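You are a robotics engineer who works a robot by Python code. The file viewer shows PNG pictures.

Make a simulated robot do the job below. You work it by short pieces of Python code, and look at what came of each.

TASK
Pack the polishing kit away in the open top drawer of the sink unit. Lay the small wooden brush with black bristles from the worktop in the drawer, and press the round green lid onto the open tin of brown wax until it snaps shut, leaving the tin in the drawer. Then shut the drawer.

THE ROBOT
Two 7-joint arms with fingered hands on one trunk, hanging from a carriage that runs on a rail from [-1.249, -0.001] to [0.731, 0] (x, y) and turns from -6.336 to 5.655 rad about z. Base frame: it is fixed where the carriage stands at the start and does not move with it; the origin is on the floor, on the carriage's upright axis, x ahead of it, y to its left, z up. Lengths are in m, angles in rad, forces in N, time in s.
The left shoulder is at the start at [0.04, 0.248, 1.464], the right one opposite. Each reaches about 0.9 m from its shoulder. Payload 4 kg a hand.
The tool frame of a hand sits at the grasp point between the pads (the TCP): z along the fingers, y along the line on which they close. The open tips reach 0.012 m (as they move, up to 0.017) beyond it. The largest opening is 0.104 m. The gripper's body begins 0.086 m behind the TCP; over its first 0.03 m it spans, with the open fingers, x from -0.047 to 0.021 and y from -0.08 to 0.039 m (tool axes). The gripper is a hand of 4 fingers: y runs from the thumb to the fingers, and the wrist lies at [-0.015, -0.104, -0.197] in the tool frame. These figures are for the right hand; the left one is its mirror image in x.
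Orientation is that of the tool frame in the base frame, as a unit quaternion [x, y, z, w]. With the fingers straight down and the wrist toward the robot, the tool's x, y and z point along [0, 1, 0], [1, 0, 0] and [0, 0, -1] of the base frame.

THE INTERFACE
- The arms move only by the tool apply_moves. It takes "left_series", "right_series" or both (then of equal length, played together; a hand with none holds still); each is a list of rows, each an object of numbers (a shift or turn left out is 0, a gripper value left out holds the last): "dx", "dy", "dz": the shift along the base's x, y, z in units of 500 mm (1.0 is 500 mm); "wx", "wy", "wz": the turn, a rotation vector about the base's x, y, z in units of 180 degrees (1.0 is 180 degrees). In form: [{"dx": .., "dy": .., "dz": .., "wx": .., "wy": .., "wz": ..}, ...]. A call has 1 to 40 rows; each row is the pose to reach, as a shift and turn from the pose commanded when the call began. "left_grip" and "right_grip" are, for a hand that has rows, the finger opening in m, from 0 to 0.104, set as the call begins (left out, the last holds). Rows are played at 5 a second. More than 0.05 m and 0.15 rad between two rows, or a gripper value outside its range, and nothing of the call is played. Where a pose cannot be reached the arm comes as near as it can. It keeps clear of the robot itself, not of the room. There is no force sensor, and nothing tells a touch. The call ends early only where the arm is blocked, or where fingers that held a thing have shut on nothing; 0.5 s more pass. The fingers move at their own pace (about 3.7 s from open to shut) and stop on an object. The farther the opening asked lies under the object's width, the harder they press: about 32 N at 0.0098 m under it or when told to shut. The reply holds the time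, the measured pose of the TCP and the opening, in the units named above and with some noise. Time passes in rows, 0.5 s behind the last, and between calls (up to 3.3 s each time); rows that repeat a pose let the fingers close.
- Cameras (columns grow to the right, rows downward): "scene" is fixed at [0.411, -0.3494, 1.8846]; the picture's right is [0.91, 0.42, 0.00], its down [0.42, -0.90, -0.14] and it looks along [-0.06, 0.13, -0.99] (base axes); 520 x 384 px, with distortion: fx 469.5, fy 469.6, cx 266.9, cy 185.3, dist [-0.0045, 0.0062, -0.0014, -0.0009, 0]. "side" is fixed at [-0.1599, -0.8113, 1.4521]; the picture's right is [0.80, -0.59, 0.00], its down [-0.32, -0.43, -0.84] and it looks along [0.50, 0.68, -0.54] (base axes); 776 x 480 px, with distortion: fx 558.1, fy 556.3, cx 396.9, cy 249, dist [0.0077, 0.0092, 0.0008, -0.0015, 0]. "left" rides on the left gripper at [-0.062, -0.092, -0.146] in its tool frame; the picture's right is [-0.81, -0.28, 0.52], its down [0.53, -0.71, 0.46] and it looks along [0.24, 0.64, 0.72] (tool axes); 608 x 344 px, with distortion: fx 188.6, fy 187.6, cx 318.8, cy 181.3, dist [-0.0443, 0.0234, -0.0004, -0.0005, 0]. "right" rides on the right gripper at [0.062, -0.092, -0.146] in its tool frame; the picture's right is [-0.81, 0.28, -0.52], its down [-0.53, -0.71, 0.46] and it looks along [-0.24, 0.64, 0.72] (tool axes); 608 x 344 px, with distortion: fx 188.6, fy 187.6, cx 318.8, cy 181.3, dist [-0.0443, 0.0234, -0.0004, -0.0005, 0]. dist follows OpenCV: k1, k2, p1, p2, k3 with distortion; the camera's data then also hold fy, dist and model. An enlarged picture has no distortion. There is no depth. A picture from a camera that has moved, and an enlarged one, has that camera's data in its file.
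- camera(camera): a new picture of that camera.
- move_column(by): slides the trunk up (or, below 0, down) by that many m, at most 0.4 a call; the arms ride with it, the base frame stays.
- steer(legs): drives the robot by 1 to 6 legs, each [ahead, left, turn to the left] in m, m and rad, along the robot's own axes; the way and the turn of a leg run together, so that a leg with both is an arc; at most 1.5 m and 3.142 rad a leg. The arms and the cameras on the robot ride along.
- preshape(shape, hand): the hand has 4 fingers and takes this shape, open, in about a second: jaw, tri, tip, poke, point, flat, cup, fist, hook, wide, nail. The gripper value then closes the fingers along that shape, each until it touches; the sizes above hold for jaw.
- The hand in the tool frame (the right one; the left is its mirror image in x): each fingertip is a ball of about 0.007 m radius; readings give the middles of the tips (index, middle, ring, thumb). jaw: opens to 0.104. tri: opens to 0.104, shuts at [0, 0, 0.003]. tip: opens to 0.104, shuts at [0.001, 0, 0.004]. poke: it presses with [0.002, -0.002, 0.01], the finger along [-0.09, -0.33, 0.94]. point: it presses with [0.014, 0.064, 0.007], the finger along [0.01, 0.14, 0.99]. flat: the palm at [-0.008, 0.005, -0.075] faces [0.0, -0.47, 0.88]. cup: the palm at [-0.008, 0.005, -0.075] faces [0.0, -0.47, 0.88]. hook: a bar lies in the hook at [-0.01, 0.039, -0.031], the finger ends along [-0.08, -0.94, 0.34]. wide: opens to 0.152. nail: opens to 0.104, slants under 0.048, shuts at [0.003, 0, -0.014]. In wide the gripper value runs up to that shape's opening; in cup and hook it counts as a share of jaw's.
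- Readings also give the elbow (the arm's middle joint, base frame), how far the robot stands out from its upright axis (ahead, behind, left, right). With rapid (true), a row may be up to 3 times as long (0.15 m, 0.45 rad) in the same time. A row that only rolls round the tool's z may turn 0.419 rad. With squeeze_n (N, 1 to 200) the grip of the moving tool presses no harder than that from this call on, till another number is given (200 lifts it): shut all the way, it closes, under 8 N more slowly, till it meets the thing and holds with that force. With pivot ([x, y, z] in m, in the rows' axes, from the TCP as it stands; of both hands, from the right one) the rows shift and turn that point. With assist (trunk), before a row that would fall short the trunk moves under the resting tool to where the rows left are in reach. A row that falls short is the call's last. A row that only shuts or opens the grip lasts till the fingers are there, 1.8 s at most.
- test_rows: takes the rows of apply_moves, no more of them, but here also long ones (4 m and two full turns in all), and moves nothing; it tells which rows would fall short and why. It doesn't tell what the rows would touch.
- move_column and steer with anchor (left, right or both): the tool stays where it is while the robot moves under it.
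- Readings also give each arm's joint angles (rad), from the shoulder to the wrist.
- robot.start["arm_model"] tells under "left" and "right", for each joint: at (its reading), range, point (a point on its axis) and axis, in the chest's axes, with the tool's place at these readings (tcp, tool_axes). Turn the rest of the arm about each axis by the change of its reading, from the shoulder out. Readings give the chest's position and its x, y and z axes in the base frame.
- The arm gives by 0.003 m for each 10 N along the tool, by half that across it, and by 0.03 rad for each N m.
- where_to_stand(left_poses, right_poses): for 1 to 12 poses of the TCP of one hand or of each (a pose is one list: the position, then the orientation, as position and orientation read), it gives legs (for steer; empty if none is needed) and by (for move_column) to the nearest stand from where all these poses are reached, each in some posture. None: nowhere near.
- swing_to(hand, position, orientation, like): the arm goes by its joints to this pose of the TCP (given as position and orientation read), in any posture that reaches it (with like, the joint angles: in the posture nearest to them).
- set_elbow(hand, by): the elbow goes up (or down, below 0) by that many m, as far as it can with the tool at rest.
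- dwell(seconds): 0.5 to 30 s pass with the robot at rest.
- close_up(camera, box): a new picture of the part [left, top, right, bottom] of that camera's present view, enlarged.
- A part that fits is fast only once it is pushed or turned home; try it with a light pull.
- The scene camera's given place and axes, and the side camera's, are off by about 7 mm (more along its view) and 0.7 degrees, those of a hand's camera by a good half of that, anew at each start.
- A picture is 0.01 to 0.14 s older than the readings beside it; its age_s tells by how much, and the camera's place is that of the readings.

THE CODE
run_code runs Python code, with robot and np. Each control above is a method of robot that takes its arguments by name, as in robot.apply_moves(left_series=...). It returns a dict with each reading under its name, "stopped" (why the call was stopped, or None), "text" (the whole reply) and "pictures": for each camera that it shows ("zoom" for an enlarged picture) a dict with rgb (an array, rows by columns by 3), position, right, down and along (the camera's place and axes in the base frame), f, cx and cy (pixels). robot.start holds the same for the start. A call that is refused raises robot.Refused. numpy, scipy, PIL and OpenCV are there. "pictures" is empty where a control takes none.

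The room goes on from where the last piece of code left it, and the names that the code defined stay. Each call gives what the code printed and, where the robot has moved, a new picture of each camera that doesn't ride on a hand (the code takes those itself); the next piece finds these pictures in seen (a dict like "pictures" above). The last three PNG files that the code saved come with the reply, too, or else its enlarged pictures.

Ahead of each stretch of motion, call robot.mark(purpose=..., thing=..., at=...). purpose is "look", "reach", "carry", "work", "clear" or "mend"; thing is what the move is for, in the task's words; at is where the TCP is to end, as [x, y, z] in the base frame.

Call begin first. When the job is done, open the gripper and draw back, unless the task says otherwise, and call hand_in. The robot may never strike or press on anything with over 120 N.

Request:
begin()

```text
The code runs in /workdir/runs/start0.
t: 0.0
left_position: [0.4538, -0.0722, 1.1758]
left_orientation: [0.707, 0.707, 0.001, 0.0]
left_finger_gap: 0.1035
left_shape: jaw
left_fingertips: [[-0.0056, 0.058, 0.0034], [0.0108, 0.0596, 0.0045], [0.0286, 0.0603, 0.0008], [0.0, -0.0591, 0.0018]]
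left_joint angles: [0.641, 0.056, -1.025, 1.897, 0.024, -1.848, 1.033]
left_elbow: [0.2479, 0.2409, 1.2122]
right_position: [0.3986, -0.496, 1.1688]
right_orientation: [0.707, 0.707, 0.0, 0.0]
right_finger_gap: 0.1038
right_shape: jaw
right_fingertips: [[0.0062, 0.0587, 0.0035], [-0.0113, 0.0596, 0.0034], [-0.0281, 0.0589, 0.001], [-0.0003, -0.0594, 0.0017]]
right_joint angles: [-0.072, 2.227, -0.707, 2.143, 0.269, -0.096, 1.785]
right_elbow: [0.0768, -0.5162, 1.6453]
trunk travel left (down, up): [-0.586, 0.177]
robot x, y, heading: [-0.0003, -0.0007, -0.004]
stands out: [0.53, 0.094, 0.32, 0.594]
chest position: [-0.0001, -0.0003, 1.4646]
chest axes: [[1.0, 0.0, 0.0], [0.0, 1.0, 0.0], [0.0, 0.0, 1.0]]
at 0 s; pictures: scene, side
```

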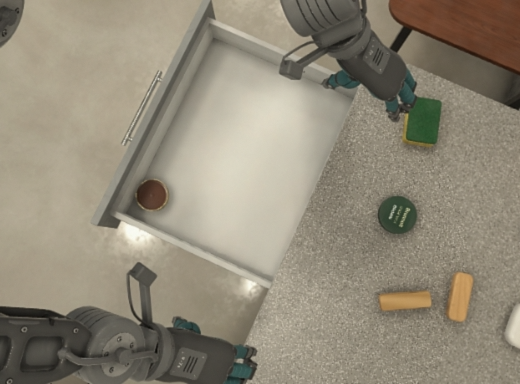

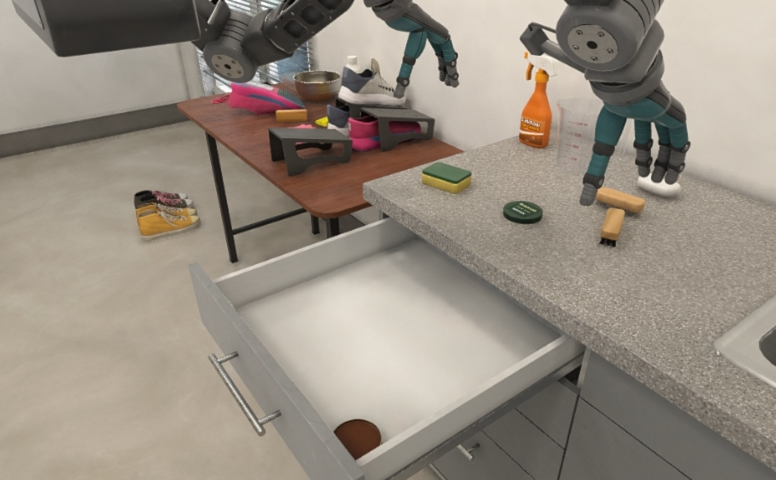

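```python
import numpy as np
from PIL import Image
print(robot.start.keys())
for k,v in robot.start['pictures'].items():
    print(k,{a:(b if a!='rgb' else b.shape) for a,b in v.items()})
print(robot.start['arm_model'])
r=robot.close_up(camera='scene',box=[360,180,500,340]); z1=r['pictures']['zoom']; print(r['text'])
print({a:(b if a!='rgb' else b.shape) for a,b in z1.items()})
r=robot.close_up(camera='side',box=[490,160,690,280]); z2=r['pictures']['zoom']
r=robot.close_up(camera='side',box=[300,390,420,480]); z3=r['pictures']['zoom']
```

```text
dict_keys(['stopped', 'text', 't', 'left_position', 'left_orientation', 'left_finger_gap', 'left_shape', 'left_fingertips', 'left_joint angles', 'left_elbow', 'right_position', 'right_orientation', 'right_finger_gap', 'right_shape', 'right_fingertips', 'right_joint angles', 'right_elbow', 'trunk travel left (down, up)', 'robot x, y, heading', 'stands out', 'chest position', 'chest axes', 'pictures', 'arm_model'])
scene {'position': array([ 0.411 , -0.3494,  1.8846]), 'right': array([0.9075, 0.4201, 0.    ]), 'down': array([ 0.416 , -0.8988, -0.1384]), 'along': array([-0.0582,  0.1256, -0.9904]), 'f': 469.5, 'cx': 266.9, 'cy': 185.3, 'fy': 469.6, 'dist': array([-0.0045,  0.0062, -0.0014, -0.0009,  0.    ]), 'model': 'radial', 'age_s': 0.116, 'rgb': (384, 520, 3)}
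right {'position': array([ 0.3057, -0.4341,  1.3174]), 'right': array([ 0.2749, -0.8105,  0.5172]), 'down': array([-0.7129, -0.5328, -0.456 ]), 'along': array([ 0.6451, -0.2433, -0.7242]), 'f': 188.6, 'cx': 318.8, 'cy': 181.3, 'fy': 187.6, 'dist': array([-0.0443,  0.0234, -0.0004, -0.0005,  0.    ]), 'model': 'radial', 'age_s': 0.134, 'rgb': (344, 608, 3)}
left {'position': array([ 0.3633, -0.1334,  1.3229]), 'right': array([-0.275 , -0.8101, -0.5178]), 'down': array([-0.7125,  0.5334, -0.456 ]), 'along': array([ 0.6456,  0.2436, -0.7238]), 'f': 188.6, 'cx': 318.8, 'cy': 181.3, 'fy': 187.6, 'dist': array([-0.0443,  0.0234, -0.0004, -0.0005,  0.    ]), 'model': 'radial', 'age_s': 0.112, 'rgb': (344, 608, 3)}
side {'position': array([-0.1599, -0.8113,  1.4521]), 'right': array([ 0.8048, -0.5936,  0.    ]), 'down': array([-0.3199, -0.4338, -0.8423]), 'along': array([ 0.5   ,  0.6779, -0.539 ]), 'f': 558.1, 'cx': 396.9, 'cy': 249.0, 'fy': 556.3, 'dist': array([ 0.0077,  0.0092,  0.0008, -0.0015,  0.    ]), 'model': 'radial', 'age_s': 0.117, 'rgb': (480, 776, 3)}
{'left': {'at': [0.64001, 0.05515, -1.02538, 1.8977, 0.02478, -1.84761, 1.03271], 'range': [[-1.15192, 2.96706], [-0.40143, 2.56563], [-2.56563, 2.56563], [0.03491, 2.51327], [-2.86234, 2.86234], [-2.00713, 2.00713], [-3.00197, 3.00197]], 'point': [[0.04, 0.1765, 0.0], [0.04, 0.2483, 0.0], [0.098, 0.2536, -0.0779], [0.2472, 0.2399, -0.2515], [0.2947, 0.1401, -0.2142], [0.3495, -0.0573, -0.0911], [0.3826, -0.0573, -0.135]], 'axis': [[0.0, -1.0, 0.0], [0.802, 0.0, 0.5973], [-0.5964, -0.0551, 0.8008], [-0.6686, -0.5181, -0.5335], [-0.2292, 0.826, -0.5149], [-0.6859, -0.5124, -0.5167], [-0.6017, 0.0, 0.7987]], 'slides': [False, False, False, False, False, False, False], 'tcp': [0.4539, -0.0723, -0.2884], 'tool_axes': [[0.0001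, 1.0, 0.0], [1.0, -0.0001, -0.0001], [-0.0001, 0.0, -1.0]]}, 'right': {'at': [-0.07208, 2.22791, -0.70721, 2.14309, 0.26965, -0.09652, 1.7853], 'range': [[-1.15192, 2.96706], [-0.40143, 2.56563], [-2.56563, 2.56563], [0.03491, 2.51327], [-2.86234, 2.86234], [-2.00713, 2.00713], [-3.00197, 3.00197]], 'point': [[0.04, -0.1765, 0.0], [0.04, -0.2483, 0.0], [0.0443, -0.3253, 0.0593], [0.0764, -0.5174, 0.1802], [0.1551, -0.5338, 0.0957], [0.2943, -0.511, -0.0973], [0.3274, -0.511, -0.1412]], 'axis': [[0.0, -1.0, 0.0], [-0.9974, 0.0, 0.072], [0.044, -0.7918, 0.6092], [0.6913, 0.4643, 0.5536], [0.5825, 0.0952, -0.8073], [0.7802, 0.213, 0.5881], [0.6017, 0.001, -0.7987]], 'slides': [False, False, False, False, False, False, False], 'tcp': [0.3988, -0.4958, -0.2945], 'tool_axes': [[-0.0006, 1.0, 0.0008], [1.0, 0.0006, -0.0001], [-0.0001, 0.0008, -1.0]]}}
2.40 times; it has an f, cx and cy of its own
{'position': array([ 0.411 , -0.3494,  1.8846]), 'right': array([0.9075, 0.4201, 0.    ]), 'down': array([ 0.416 , -0.8988, -0.1384]), 'along': array([-0.0582,  0.1256, -0.9904]), 'f': 1126.3, 'cx': -130.1, 'cy': 12.6, 'age_s': 0.116, 'rgb': (385, 520, 3)}
at 0 s; pictures: 002_zoom.png, 003_zoom.png, 004_zoom.png
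```

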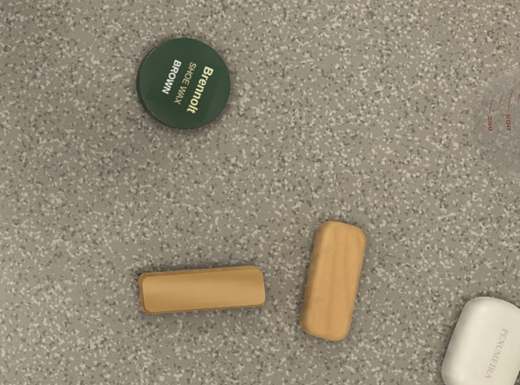

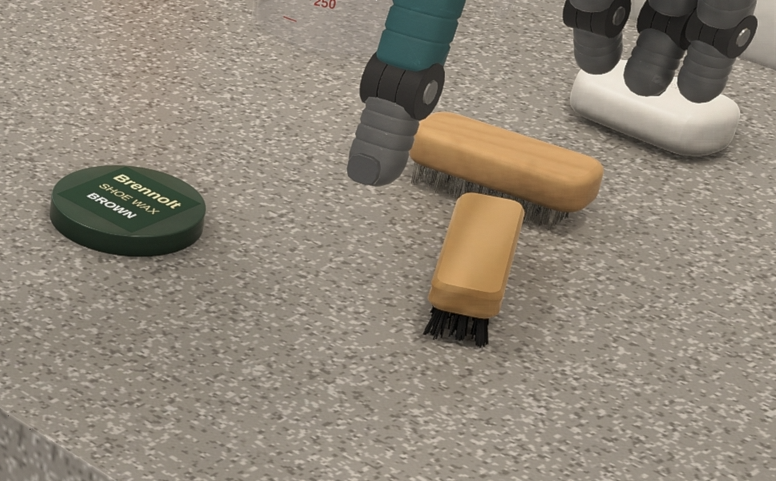

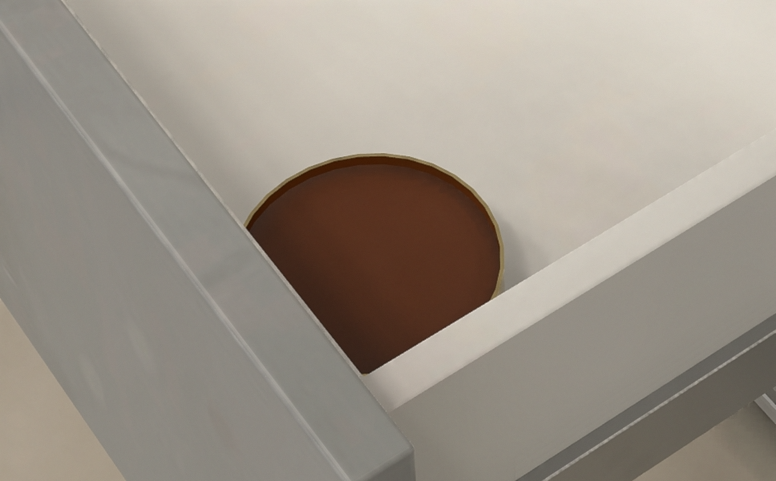

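```python
import cv2
def save(p,name,s=1):
    im=Image.fromarray(p['rgb'] if isinstance(p,dict) else p)
    if s!=1: im=im.resize((int(im.width*s),int(im.height*s)),Image.LANCZOS)
    im.save(name)
r=robot.close_up(camera='scene',box=[105,155,195,235]); z4=r['pictures']['zoom']
save(z4,'a.png',2)
save(robot.start['pictures']['left'],'b.png',2)
save(robot.start['pictures']['right'],'c.png',2)
```

```text
at 0 s; pictures: a.png, b.png, c.png
```

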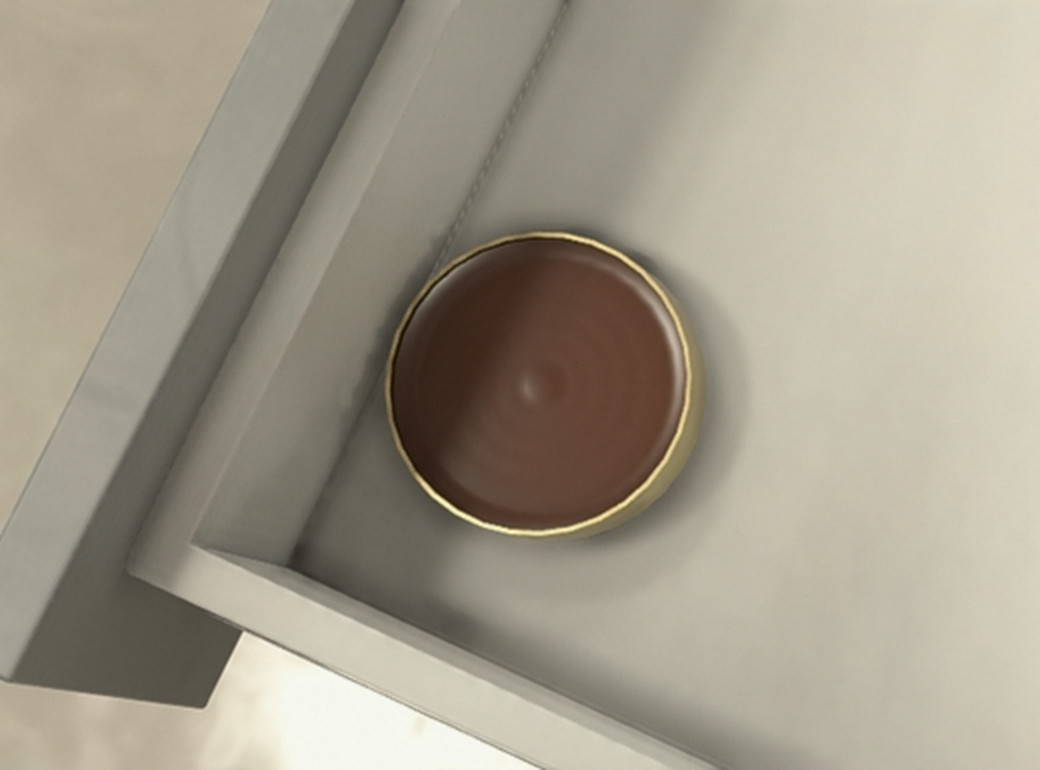

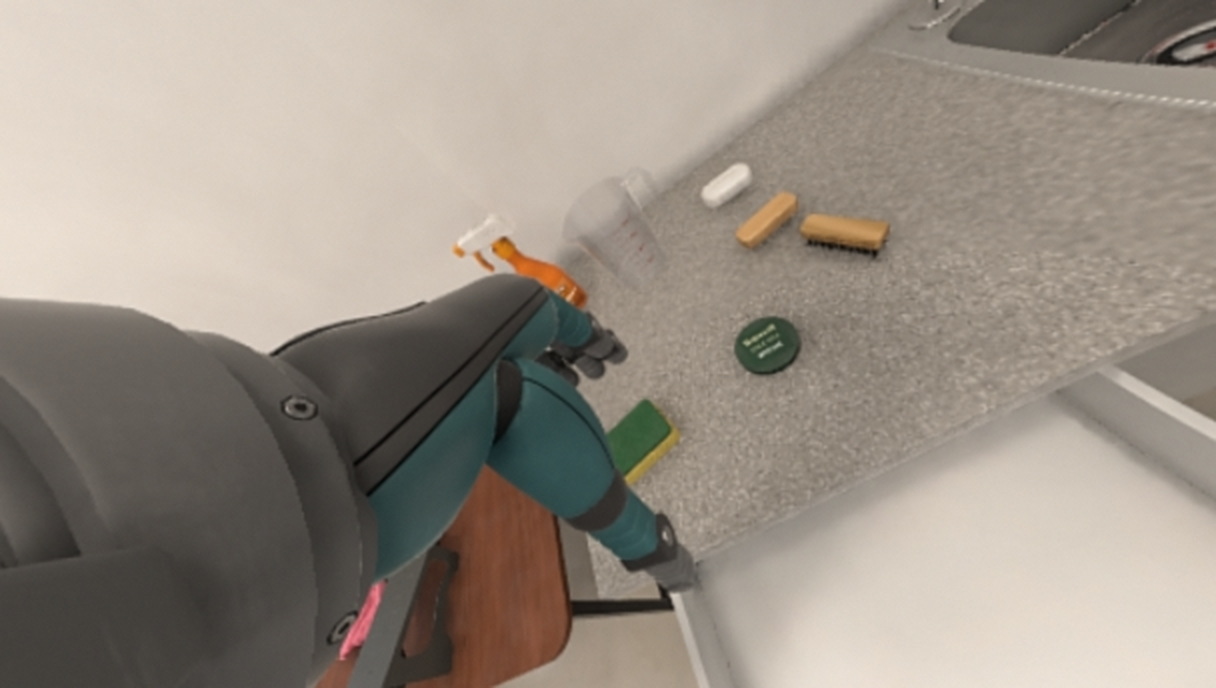

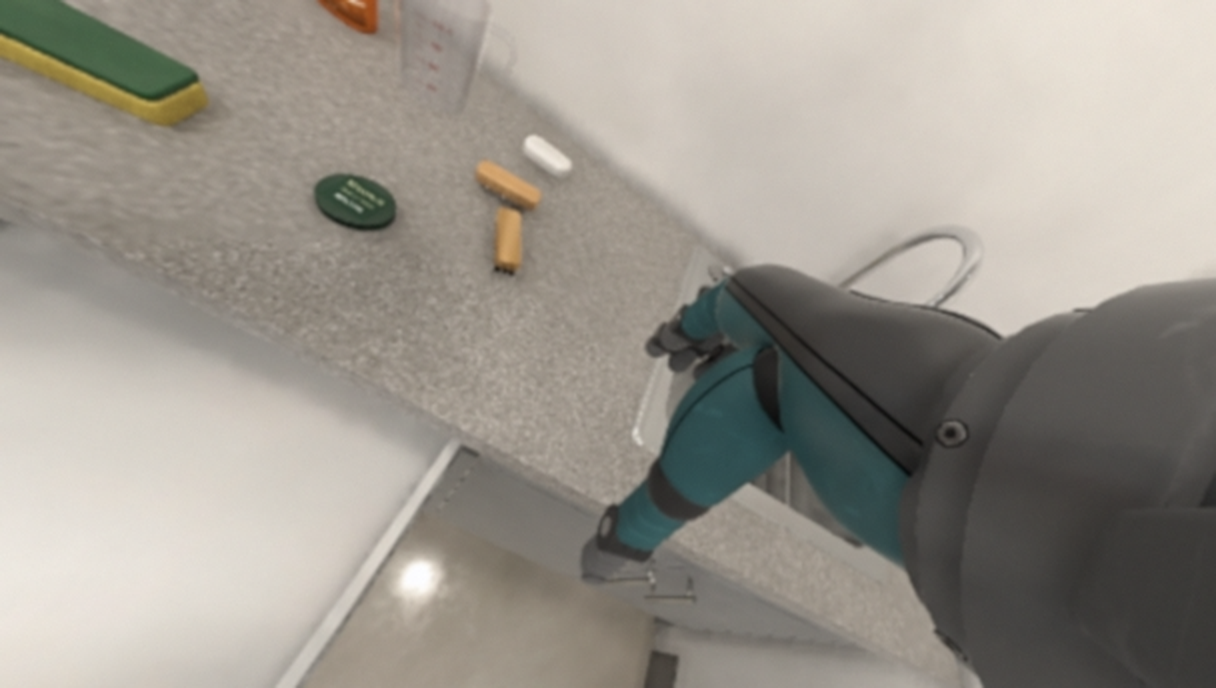

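```python
def ray(p,u,v):
    fx=p['f'];fy=p.get('fy',fx)
    if 'dist' in p:
        K=np.array([[fx,0,p['cx']],[0,fy,p['cy']],[0,0,1]])
        x,y=cv2.undistortPoints(np.array([[[u,v]]],float),K,np.array(p['dist']))[0,0]
    else: x,y=(u-p['cx'])/fx,(v-p['cy'])/fy
    d=x*np.array(p['right'])+y*np.array(p['down'])+np.array(p['along'])
    return np.array(p['position']),d/np.linalg.norm(d)
def proj(p,X):
    X=np.atleast_2d(X)-p['position']
    c=np.stack([X@p['right'],X@p['down'],X@p['along']],1)
    fx=p['f'];fy=p.get('fy',fx)
    K=np.array([[fx,0,p['cx']],[0,fy,p['cy']],[0,0,1]])
    return cv2.projectPoints(c,np.zeros(3),np.zeros(3),K,np.array(p.get('dist',np.zeros(5))))[0][:,0]
def tri(*obs):
    A=np.zeros((3,3));b=np.zeros(3);R=[]
    for p,u,v in obs:
        o,d=ray(p,u,v);M=np.eye(3)-np.outer(d,d);A+=M;b+=M@o;R.append((o,M))
    X=np.linalg.solve(A,b)
    return X.round(4),[round(float(np.linalg.norm(M@(X-o))),4) for o,M in R]
def onz(p,u,v,z):
    o,d=ray(p,u,v);return (o+d*(z-o[2])/d[2]).round(4)
P0=robot.start['pictures'];SC,SD,L0,R0=P0['scene'],P0['side'],P0['left'],P0['right']
print('lid',tri((z1,184,83),(z2,128,201)),tri((L0,384,171.5),(R0,178,99.5)),tri((z1,184,83),(z2,128,201),(L0,384,171.5),(R0,178,99.5)))
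print('brush',tri((z1,203,289),(z2,478,243)),tri((L0,423,113),(R0,254.5,118)))
print('tin',tri((z4,270,192),(z3,372,268)))
print('inner corner',tri((z4,96,272),(z3,366,374)))
print('front corner',tri((z4,6,340),(z3,412,452)))
print('front far corner',tri((SC,212,2),(SD,198,263)))
print('handle near end',tri((SC,124,144),(SD,262,433)),'far',tri((SC,160,72),(SD,211,355)))
print('worktop corner',onz(SD,364,184,0.91))
r=robot.close_up(camera='scene',box=[80,0,380,300]); z5=r['pictures']['zoom'];save(z5,'a.png',2)
r=robot.close_up(camera='side',box=[170,200,620,480]); z6=r['pictures']['zoom'];save(z6,'b.png',2)
```

```text
lid (array([ 0.6257, -0.1694,  0.9166]), [0.0011, 0.0011]) (array([ 0.638 , -0.1643,  0.9125]), [0.0006, 0.0006]) (array([ 0.6306, -0.167 ,  0.9165]), [0.0056, 0.0025, 0.0046, 0.004])
brush (array([ 0.7002, -0.3227,  0.9366]), [0.0004, 0.0004]) (array([ 0.7131, -0.3225,  0.9323]), [0.0011, 0.0011])
tin (array([ 0.11  , -0.3455,  0.7791]), [0.0015, 0.0015])
inner corner (array([ 0.0689, -0.4123,  0.8383]), [0.0004, 0.0004])
front corner (array([ 0.0555, -0.4545,  0.8673]), [0.0001, 0.0001])
front far corner (array([0.0562, 0.1157, 0.8621]), [0.0016, 0.0016])
handle near end (array([ 1.000e-04, -2.652e-01,  7.961e-01]), [0.0019, 0.0019]) far (array([-7.000e-04, -7.120e-02,  8.009e-01]), [0.0017, 0.0017])
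worktop corner [0.443  0.1282 0.91  ]
at 0 s; pictures: a.png, b.png
```

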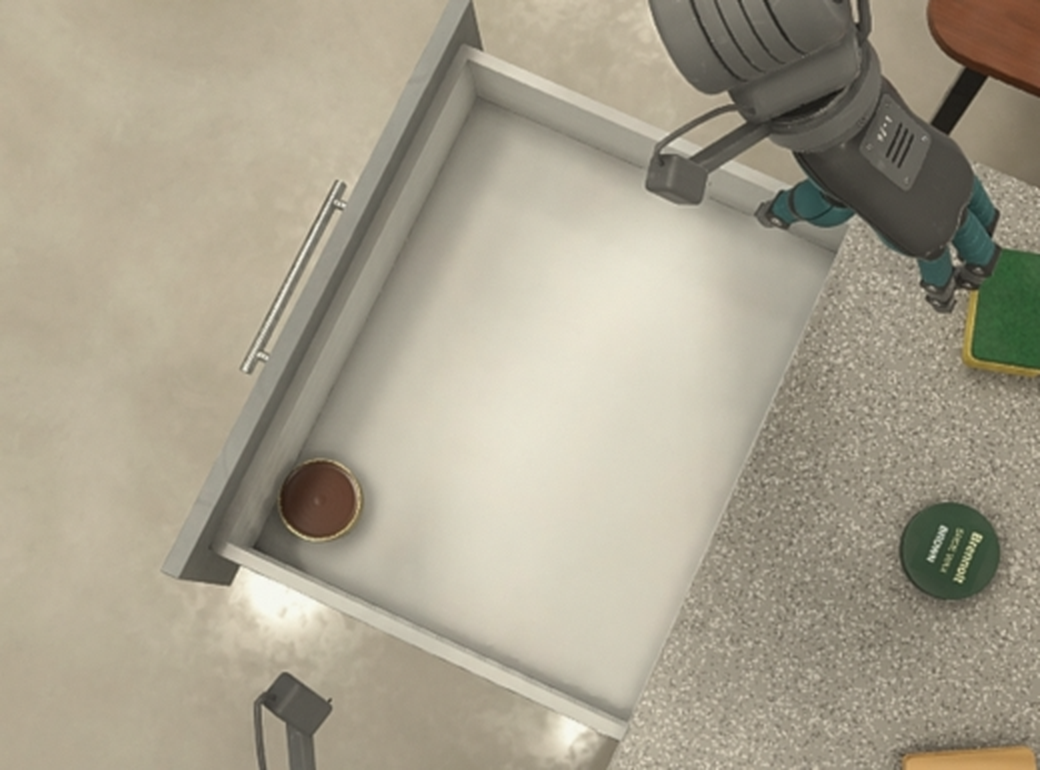

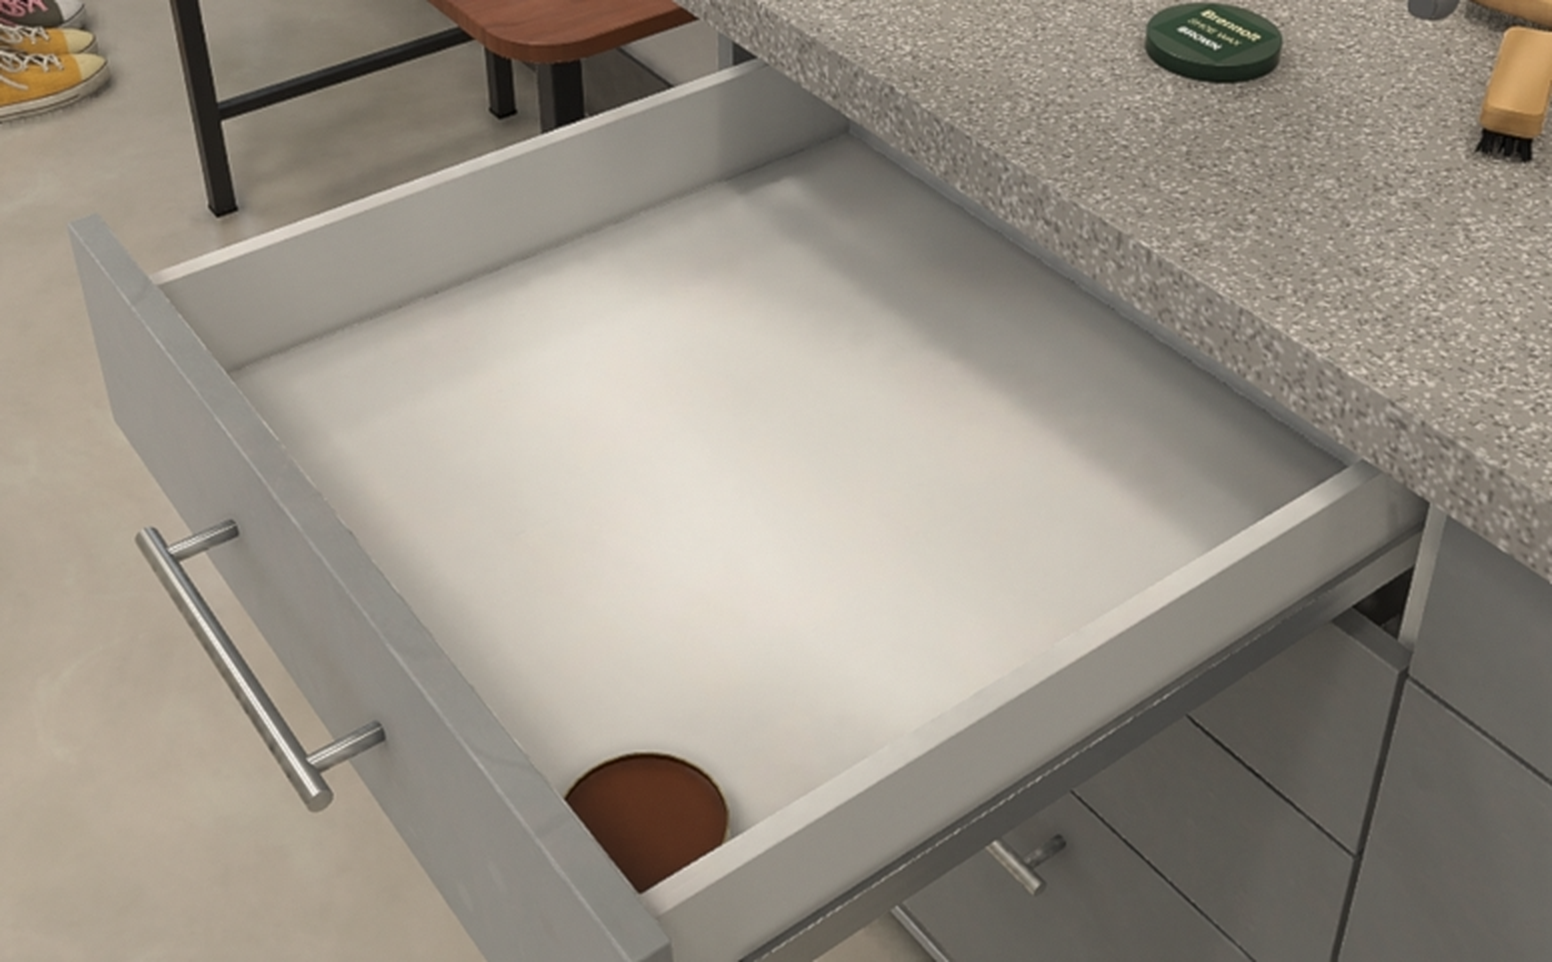

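```python
for i in range(3):
    r=robot.camera(camera='right'); print(r.keys(), r['text']); p=r['pictures']['right']; print(p['position'],p['right'],p['along'])
def zoomat(cam,X,half,base=None):
    if base is None: base=robot.camera(camera=cam)['pictures'][cam]
    u,v=proj(base,X)[0]; H,W=base['rgb'].shape[:2]
    hw=half*W/H
    u=np.clip(u,hw,W-hw); v=np.clip(v,half,H-half)
    p=robot.close_up(camera=cam,box=[int(round(u-hw)),int(round(v-half)),int(round(u+hw)),int(round(v+half))])['pictures']['zoom']
    p['cam']=cam
    return p
def ortho(p,z,x0,x1,y0,y1,res):
    xs=np.arange(x0,x1,res);ys=np.arange(y1,y0,-res)
    Xg,Yg=np.meshgrid(xs,ys)
    uv=proj(p,np.stack([Xg.ravel(),Yg.ravel(),np.full(Xg.size,z)],1)).reshape(Xg.shape+(2,)).astype(np.float32)
    return cv2.remap(p['rgb'],uv[...,0],uv[...,1],cv2.INTER_CUBIC)
C=[0.62,-0.24,0.9]
W={c:zoomat(c,C,h) for c,h in [('scene',75),('side',60),('left',55),('right',50)]}
O=[ortho(W[c],0.9,0.42,0.82,-0.44,-0.04,0.0006) for c in W]
save(np.vstack([np.hstack(O[:2]),np.hstack(O[2:])]),'a.png')
```

```text
dict_keys(['stopped', 'text', 'taken', 'pictures']) taken
[ 0.3057 -0.4341  1.3174] [ 0.2749 -0.8105  0.5172] [ 0.6451 -0.2433 -0.7242]
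dict_keys(['stopped', 'text', 'taken', 'pictures']) taken
[ 0.3057 -0.4341  1.3174] [ 0.2749 -0.8105  0.5172] [ 0.6451 -0.2433 -0.7242]
dict_keys(['stopped', 'text', 'taken', 'pictures']) taken
[ 0.3057 -0.4341  1.3174] [ 0.2749 -0.8105  0.5172] [ 0.6451 -0.2433 -0.7242]
at 0 s; pictures: a.png
```

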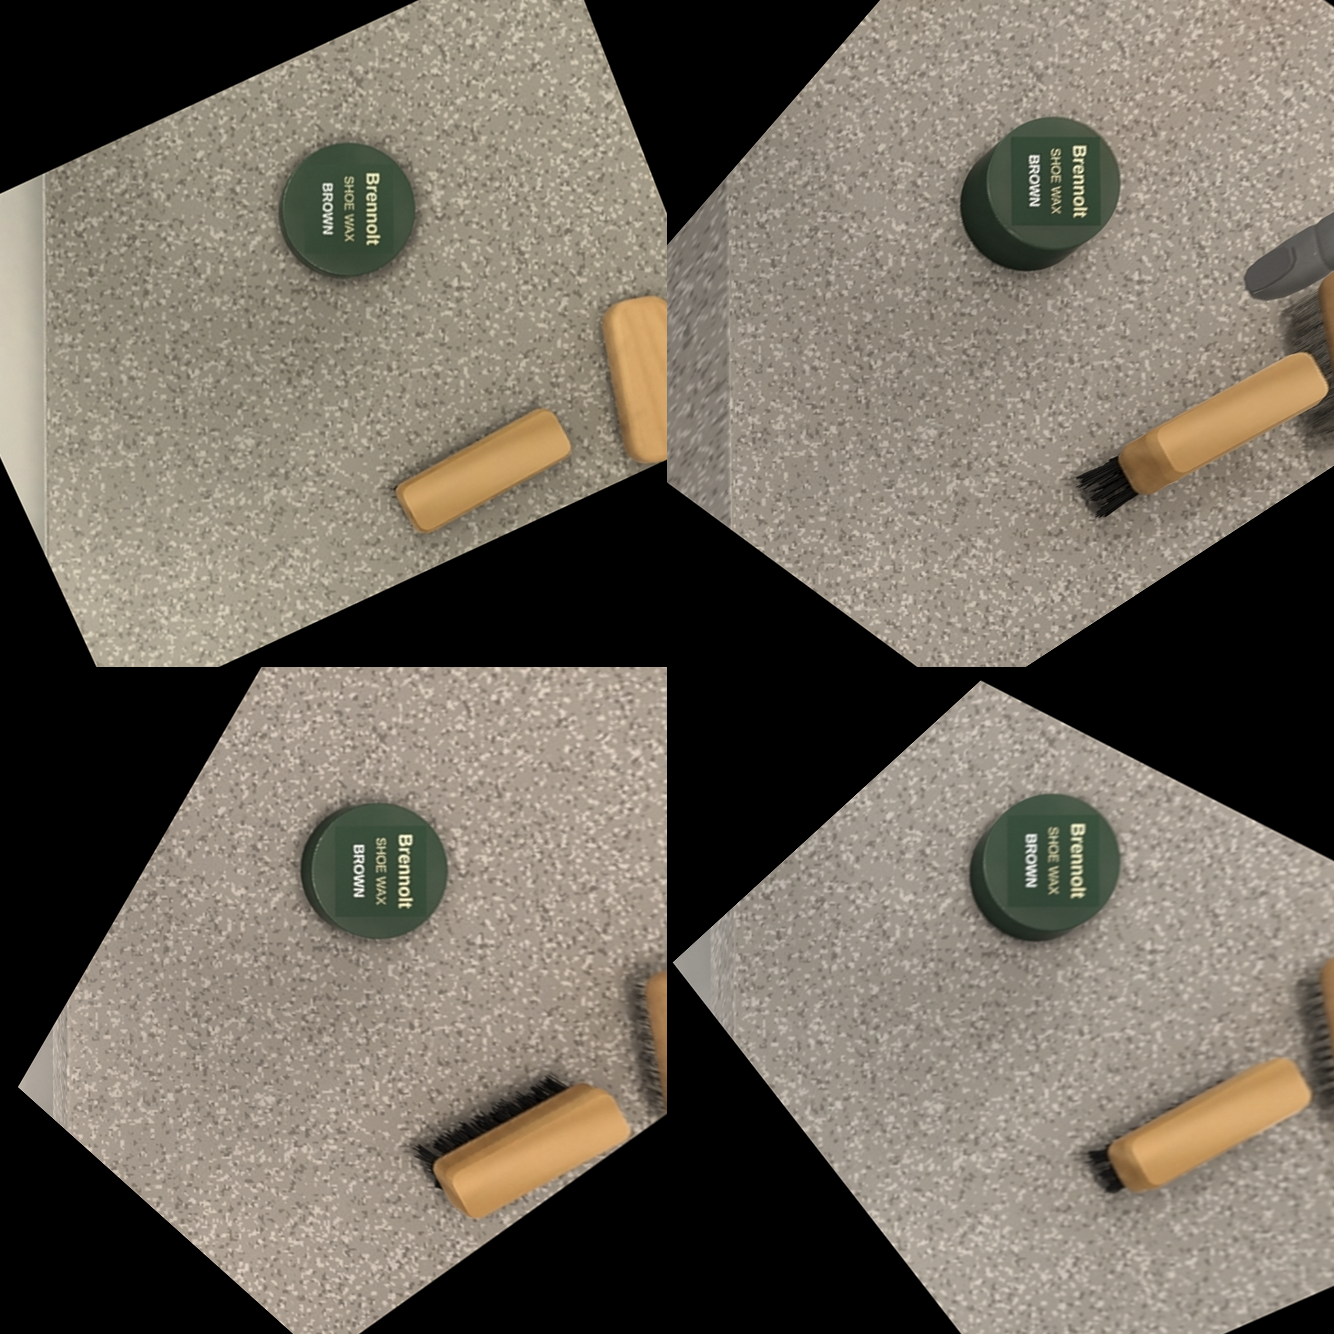

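```python
from scipy.spatial.transform import Rotation as Rot
from scipy.optimize import least_squares
def Rof(p):
    M=np.stack([p['right'],p['down'],p['along']],1);U,_,Vt=np.linalg.svd(M);return U@Vt
CAL={c:np.zeros(6) for c in ['scene','side','left','right']}
VN={}   # per-view pose noise for hand cameras
def vkey(p): return (p['cam'],)+tuple(np.round(p['position'],4)) if p['cam'] in('left','right') else (p['cam'],)
def campose(p,cal=None,vn=None):
    cal=CAL if cal is None else cal; vn=VN if vn is None else vn
    c=cal[p['cam']]+vn.get(vkey(p),0);R=Rof(p)
    return np.array(p['position'])+R@c[:3],R@Rot.from_rotvec(c[3:]).as_matrix()
def cor(p):
    o,R=campose(p);q=dict(p);q.update(position=o,right=R[:,0],down=R[:,1],along=R[:,2]);return q
for p in (z1,z4,z5,SC): p['cam']='scene'
for p in (z2,z3,z6,SD): p['cam']='side'
L0['cam']='left';R0['cam']='right'
def hp(im):
    g=cv2.cvtColor(im,cv2.COLOR_RGB2GRAY).astype(np.float32);g=cv2.GaussianBlur(g,(0,0),1.0);return g-cv2.GaussianBlur(g,(0,0),6)
EXT=(0.44,0.96,-0.66,0.14);RES=0.0008;H0=0.9
# reference mosaic from the scene camera (nominal pose)
ref=None
for X in [(0.52,-0.55),(0.52,-0.38),(0.52,-0.2),(0.52,-0.03),(0.68,-0.45),(0.68,-0.28),(0.68,-0.1),(0.66,0.06),(0.82,-0.35),(0.8,-0.18)]:
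    p=zoomat('scene',[*X,H0],55,SC);o=ortho(p,H0,*EXT,RES)
    m=cv2.erode((o.sum(2)>0).astype(np.uint8),np.ones((7,7)))>0
    if ref is None: ref=np.zeros_like(o)
    ref[m]=o[m]
refh=hp(ref);refm=ref.sum(2)>0
def norm_of(p,X):
    c=(np.atleast_2d(X)-p['position'])@Rof(p);return c/c[:,2:]
def match(p,h,search=28,half=20,step=36,thr=0.6):
    q=cor(p)
    # ground coords of the reference grid under the present scene calibration
    xs=np.arange(EXT[0],EXT[1],RES);ys=np.arange(EXT[3],EXT[2],-RES);Xg,Yg=np.meshgrid(xs,ys)
    o,R=campose(SC)
    def g(P):
        d=norm_of(SC,P)@R.T;return o+d*((h-o[2])/d[:,2:])
    G=g(np.stack([Xg.ravel(),Yg.ravel(),np.full(Xg.size,H0)],1))
    c=(G-q['position'])@Rof(q)
    uv=(c[:,:2]/c[:,2:]*q['f']+[q['cx'],q['cy']]);uv[c[:,2]<0.02]=-100
    uv=uv.reshape(Xg.shape+(2,)).astype(np.float32)
    im=cv2.remap(p['rgb'],uv[...,0],uv[...,1],cv2.INTER_CUBIC);m=im.sum(2)>0;ih=hp(im)
    sat=cv2.cvtColor(cv2.GaussianBlur(im,(0,0),3),cv2.COLOR_RGB2HSV)
    m&=(sat[...,1]<80)&(sat[...,2]>85)
    out=[];S=half+search
    for v in range(S,im.shape[0]-S,step):
        for u in range(S,im.shape[1]-S,step):
            if not m[v-half-4:v+half+5,u-half-4:u+half+5].all() or not refm[v-half:v+half,u-half:u+half].all(): continue
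            cc=cv2.matchTemplate(refh[v-S:v+S+1,u-S:u+S+1],ih[v-half:v+half+1,u-half:u+half+1],cv2.TM_CCOEFF_NORMED)
            _,mx,_,(a,b)=cv2.minMaxLoc(cc)
            if mx<thr or min(a,b)==0 or max(a,b)==2*search: continue
            da=0.5*(cc[b,a-1]-cc[b,a+1])/(cc[b,a-1]-2*mx+cc[b,a+1]);db=0.5*(cc[b-1,a]-cc[b+1,a])/(cc[b-1,a]-2*mx+cc[b+1,a])
            Pr=np.array([[EXT[0]+RES*(u+a+da-search),EXT[3]-RES*(v+b+db-search),H0]])
            Pp=g(np.array([[EXT[0]+RES*u,EXT[3]-RES*v,H0]]))
            out.append(np.r_[norm_of(SC,Pr)[0],norm_of(q,Pp)[0]])
    return np.array(out).reshape(-1,6)
PL=[]  # (picture, matches)
for cam,base,hf in [('side',SD,45),('left',L0,40),('right',R0,40)]:
    for X in [(0.53,-0.52),(0.53,-0.3),(0.55,-0.08),(0.72,-0.42),(0.75,-0.18),(0.7,0.03)]:
        p=zoomat(cam,[*X,H0],hf,base);M=match(p,H0);print(cam,X,len(M))
        if len(M): PL.append((p,M))
save(ref,'a.png')
```

```text
side (0.53, -0.52) 19
side (0.53, -0.3) 47
side (0.55, -0.08) 55
side (0.72, -0.42) 39
side (0.75, -0.18) 42
side (0.7, 0.03) 46
left (0.53, -0.52) 23
left (0.53, -0.3) 30
left (0.55, -0.08) 36
left (0.72, -0.42) 32
left (0.75, -0.18) 47
left (0.7, 0.03) 31
right (0.53, -0.52) 23
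right (0.53, -0.3) 42
right (0.55, -0.08) 29
right (0.72, -0.42) 47
right (0.75, -0.18) 42
right (0.7, 0.03) 32
at 0 s; pictures: a.png
```

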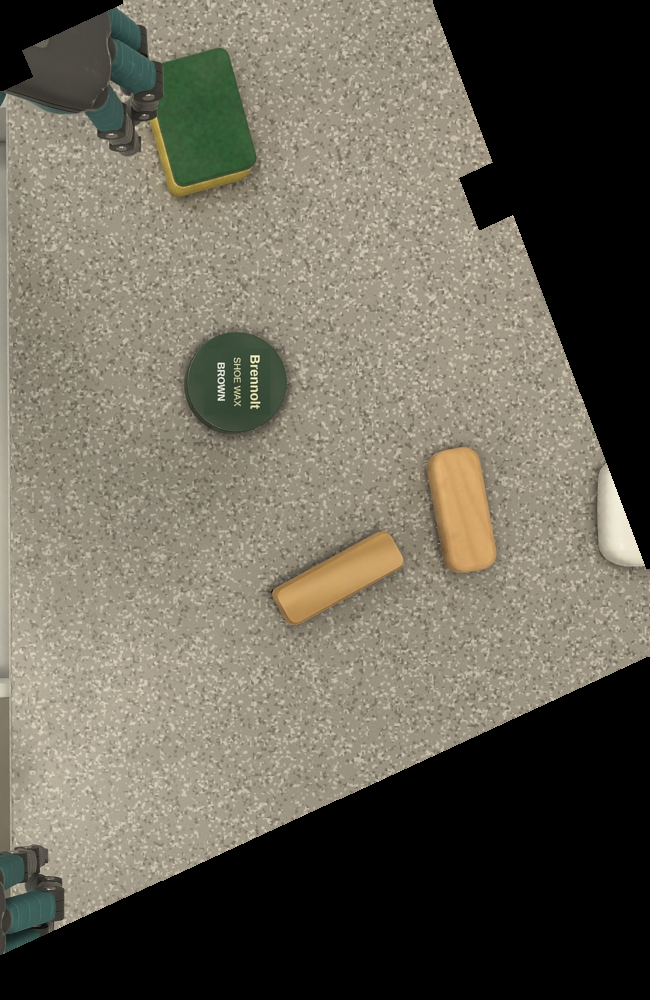

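```python
HW=0.9
PTS=[]  # extra multi-view points: list of [(pic,u,v),...]
def solve(verbose=True):
    global HW
    cams=list(CAL);keys=sorted({vkey(p) for p,_ in PL if p['cam'] in('left','right')}|{vkey(o[0]) for ob in PTS for o in ob if o[0]['cam'] in('left','right')})
    def unpack(x):
        return {c:x[6*i:6*i+6] for i,c in enumerate(cams)},{k:x[25+6*i:31+6*i] for i,k in enumerate(keys)},x[24]
    def f(x,parts=False):
        cal,vn,h=unpack(x);r=[]
        o0,R0_=campose(SC,cal,vn)
        for p,M in PL:
            o,R=campose(p,cal,vn);d0=M[:,:3]@R0_.T;d=M[:,3:]@R.T
            r.append(((o0+d0*(h-o0[2])/d0[:,2:])-(o+d*(h-o[2])/d[:,2:]))[:,:2].ravel()/0.0006)
        if parts: return r
        for ob in PTS:
            A=np.zeros((3,3));b=np.zeros(3);Ls=[]
            for p,u,v in ob:
                o,R=campose(p,cal,vn);d=R@[(u-p['cx'])/p['f'],(v-p['cy'])/p['f'],1];d/=np.linalg.norm(d);M=np.eye(3)-np.outer(d,d);A+=M;b+=M@o;Ls.append((o,M))
            X=np.linalg.solve(A,b);r+=[M@(X-o)/0.0005 for o,M in Ls]
        for c in cams:
            s=np.array([.005,.005,.008,.008,.008,.008])*(1 if c in('scene','side') else 0.55);r.append(cal[c]/s)
        for k in keys: r.append(vn[k]/np.array([.0007]*3+[.0015]*3))
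        return np.concatenate(r)
    x0=np.r_[np.concatenate([CAL[c] for c in cams]),HW,np.concatenate([VN.get(k,np.zeros(6)) for k in keys])]
    s=least_squares(f,x0,x_scale=0.001)
    cal,vn,HW=unpack(s.x);CAL.update(cal);VN.update(vn)
    if verbose:
        print('h',HW,'sd',np.sqrt(np.linalg.inv(s.jac.T@s.jac)[24,24]))
        for c in cams: print(c,CAL[c].round(4))
        print('rms mm',[round(float(np.sqrt((a**2).mean())*0.6),2) for a in f(s.x,True)])
solve()
Z={}
Z['lid_sc']=zoomat('scene',[0.63,-0.167,0.91],32,SC);Z['lid_sd']=zoomat('side',[0.63,-0.167,0.91],40,SD)
Z['lid_l']=zoomat('left',[0.635,-0.167,0.91],29,L0);Z['lid_r']=zoomat('right',[0.635,-0.167,0.91],29,R0)
Z['tin_sc']=zoomat('scene',[0.10,-0.36,0.78],32,SC);Z['tin_sd']=zoomat('side',[0.11,-0.345,0.78],40,SD)
Z['br_sc']=zoomat('scene',[0.70,-0.322,0.93],32,SC);Z['br_sd']=zoomat('side',[0.70,-0.322,0.925],40,SD);Z['br_l']=zoomat('left',[0.71,-0.322,0.92],29,L0)
def sheet(ps,name,cols=2):
    Wd=max(p['rgb'].shape[1] for p in ps);Hh=max(p['rgb'].shape[0] for p in ps);rows=-(-len(ps)//cols)
    S=np.zeros((Hh*rows,Wd*cols,3),np.uint8)
    for i,p in enumerate(ps):
        a=p['rgb'];S[i//cols*Hh:i//cols*Hh+a.shape[0],i%cols*Wd:i%cols*Wd+a.shape[1]]=a
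    save(S,name);print(name,'cell',Wd,Hh)
sheet([Z[k] for k in['lid_sc','lid_sd','lid_l','lid_r']],'a.png');sheet([Z['tin_sc'],Z['tin_sd']],'b.png');sheet([Z['br_sc'],Z['br_sd'],Z['br_l']],'c.png')
```

```text
h 0.9072428401464134 sd 0.004141285464894502
scene [ 0.0034 -0.0035 -0.0001 -0.0051  0.0043  0.0029]
side [ 0.0051  0.0041 -0.0042  0.0073 -0.0029  0.0007]
left [ 0.0016 -0.0014 -0.004  -0.      0.0068 -0.0027]
right [-0.0026 -0.0009 -0.0022 -0.0025  0.0012 -0.0006]
rms mm [0.05, 0.03, 0.03, 0.04, 0.04, 0.04, 0.1, 0.07, 0.05, 0.05, 0.13, 0.12, 0.08, 0.11, 0.1, 0.09, 0.06, 0.07]
a.png cell 776 481
b.png cell 776 481
c.png cell 776 481
at 0 s; pictures: a.png, b.png, c.png
```

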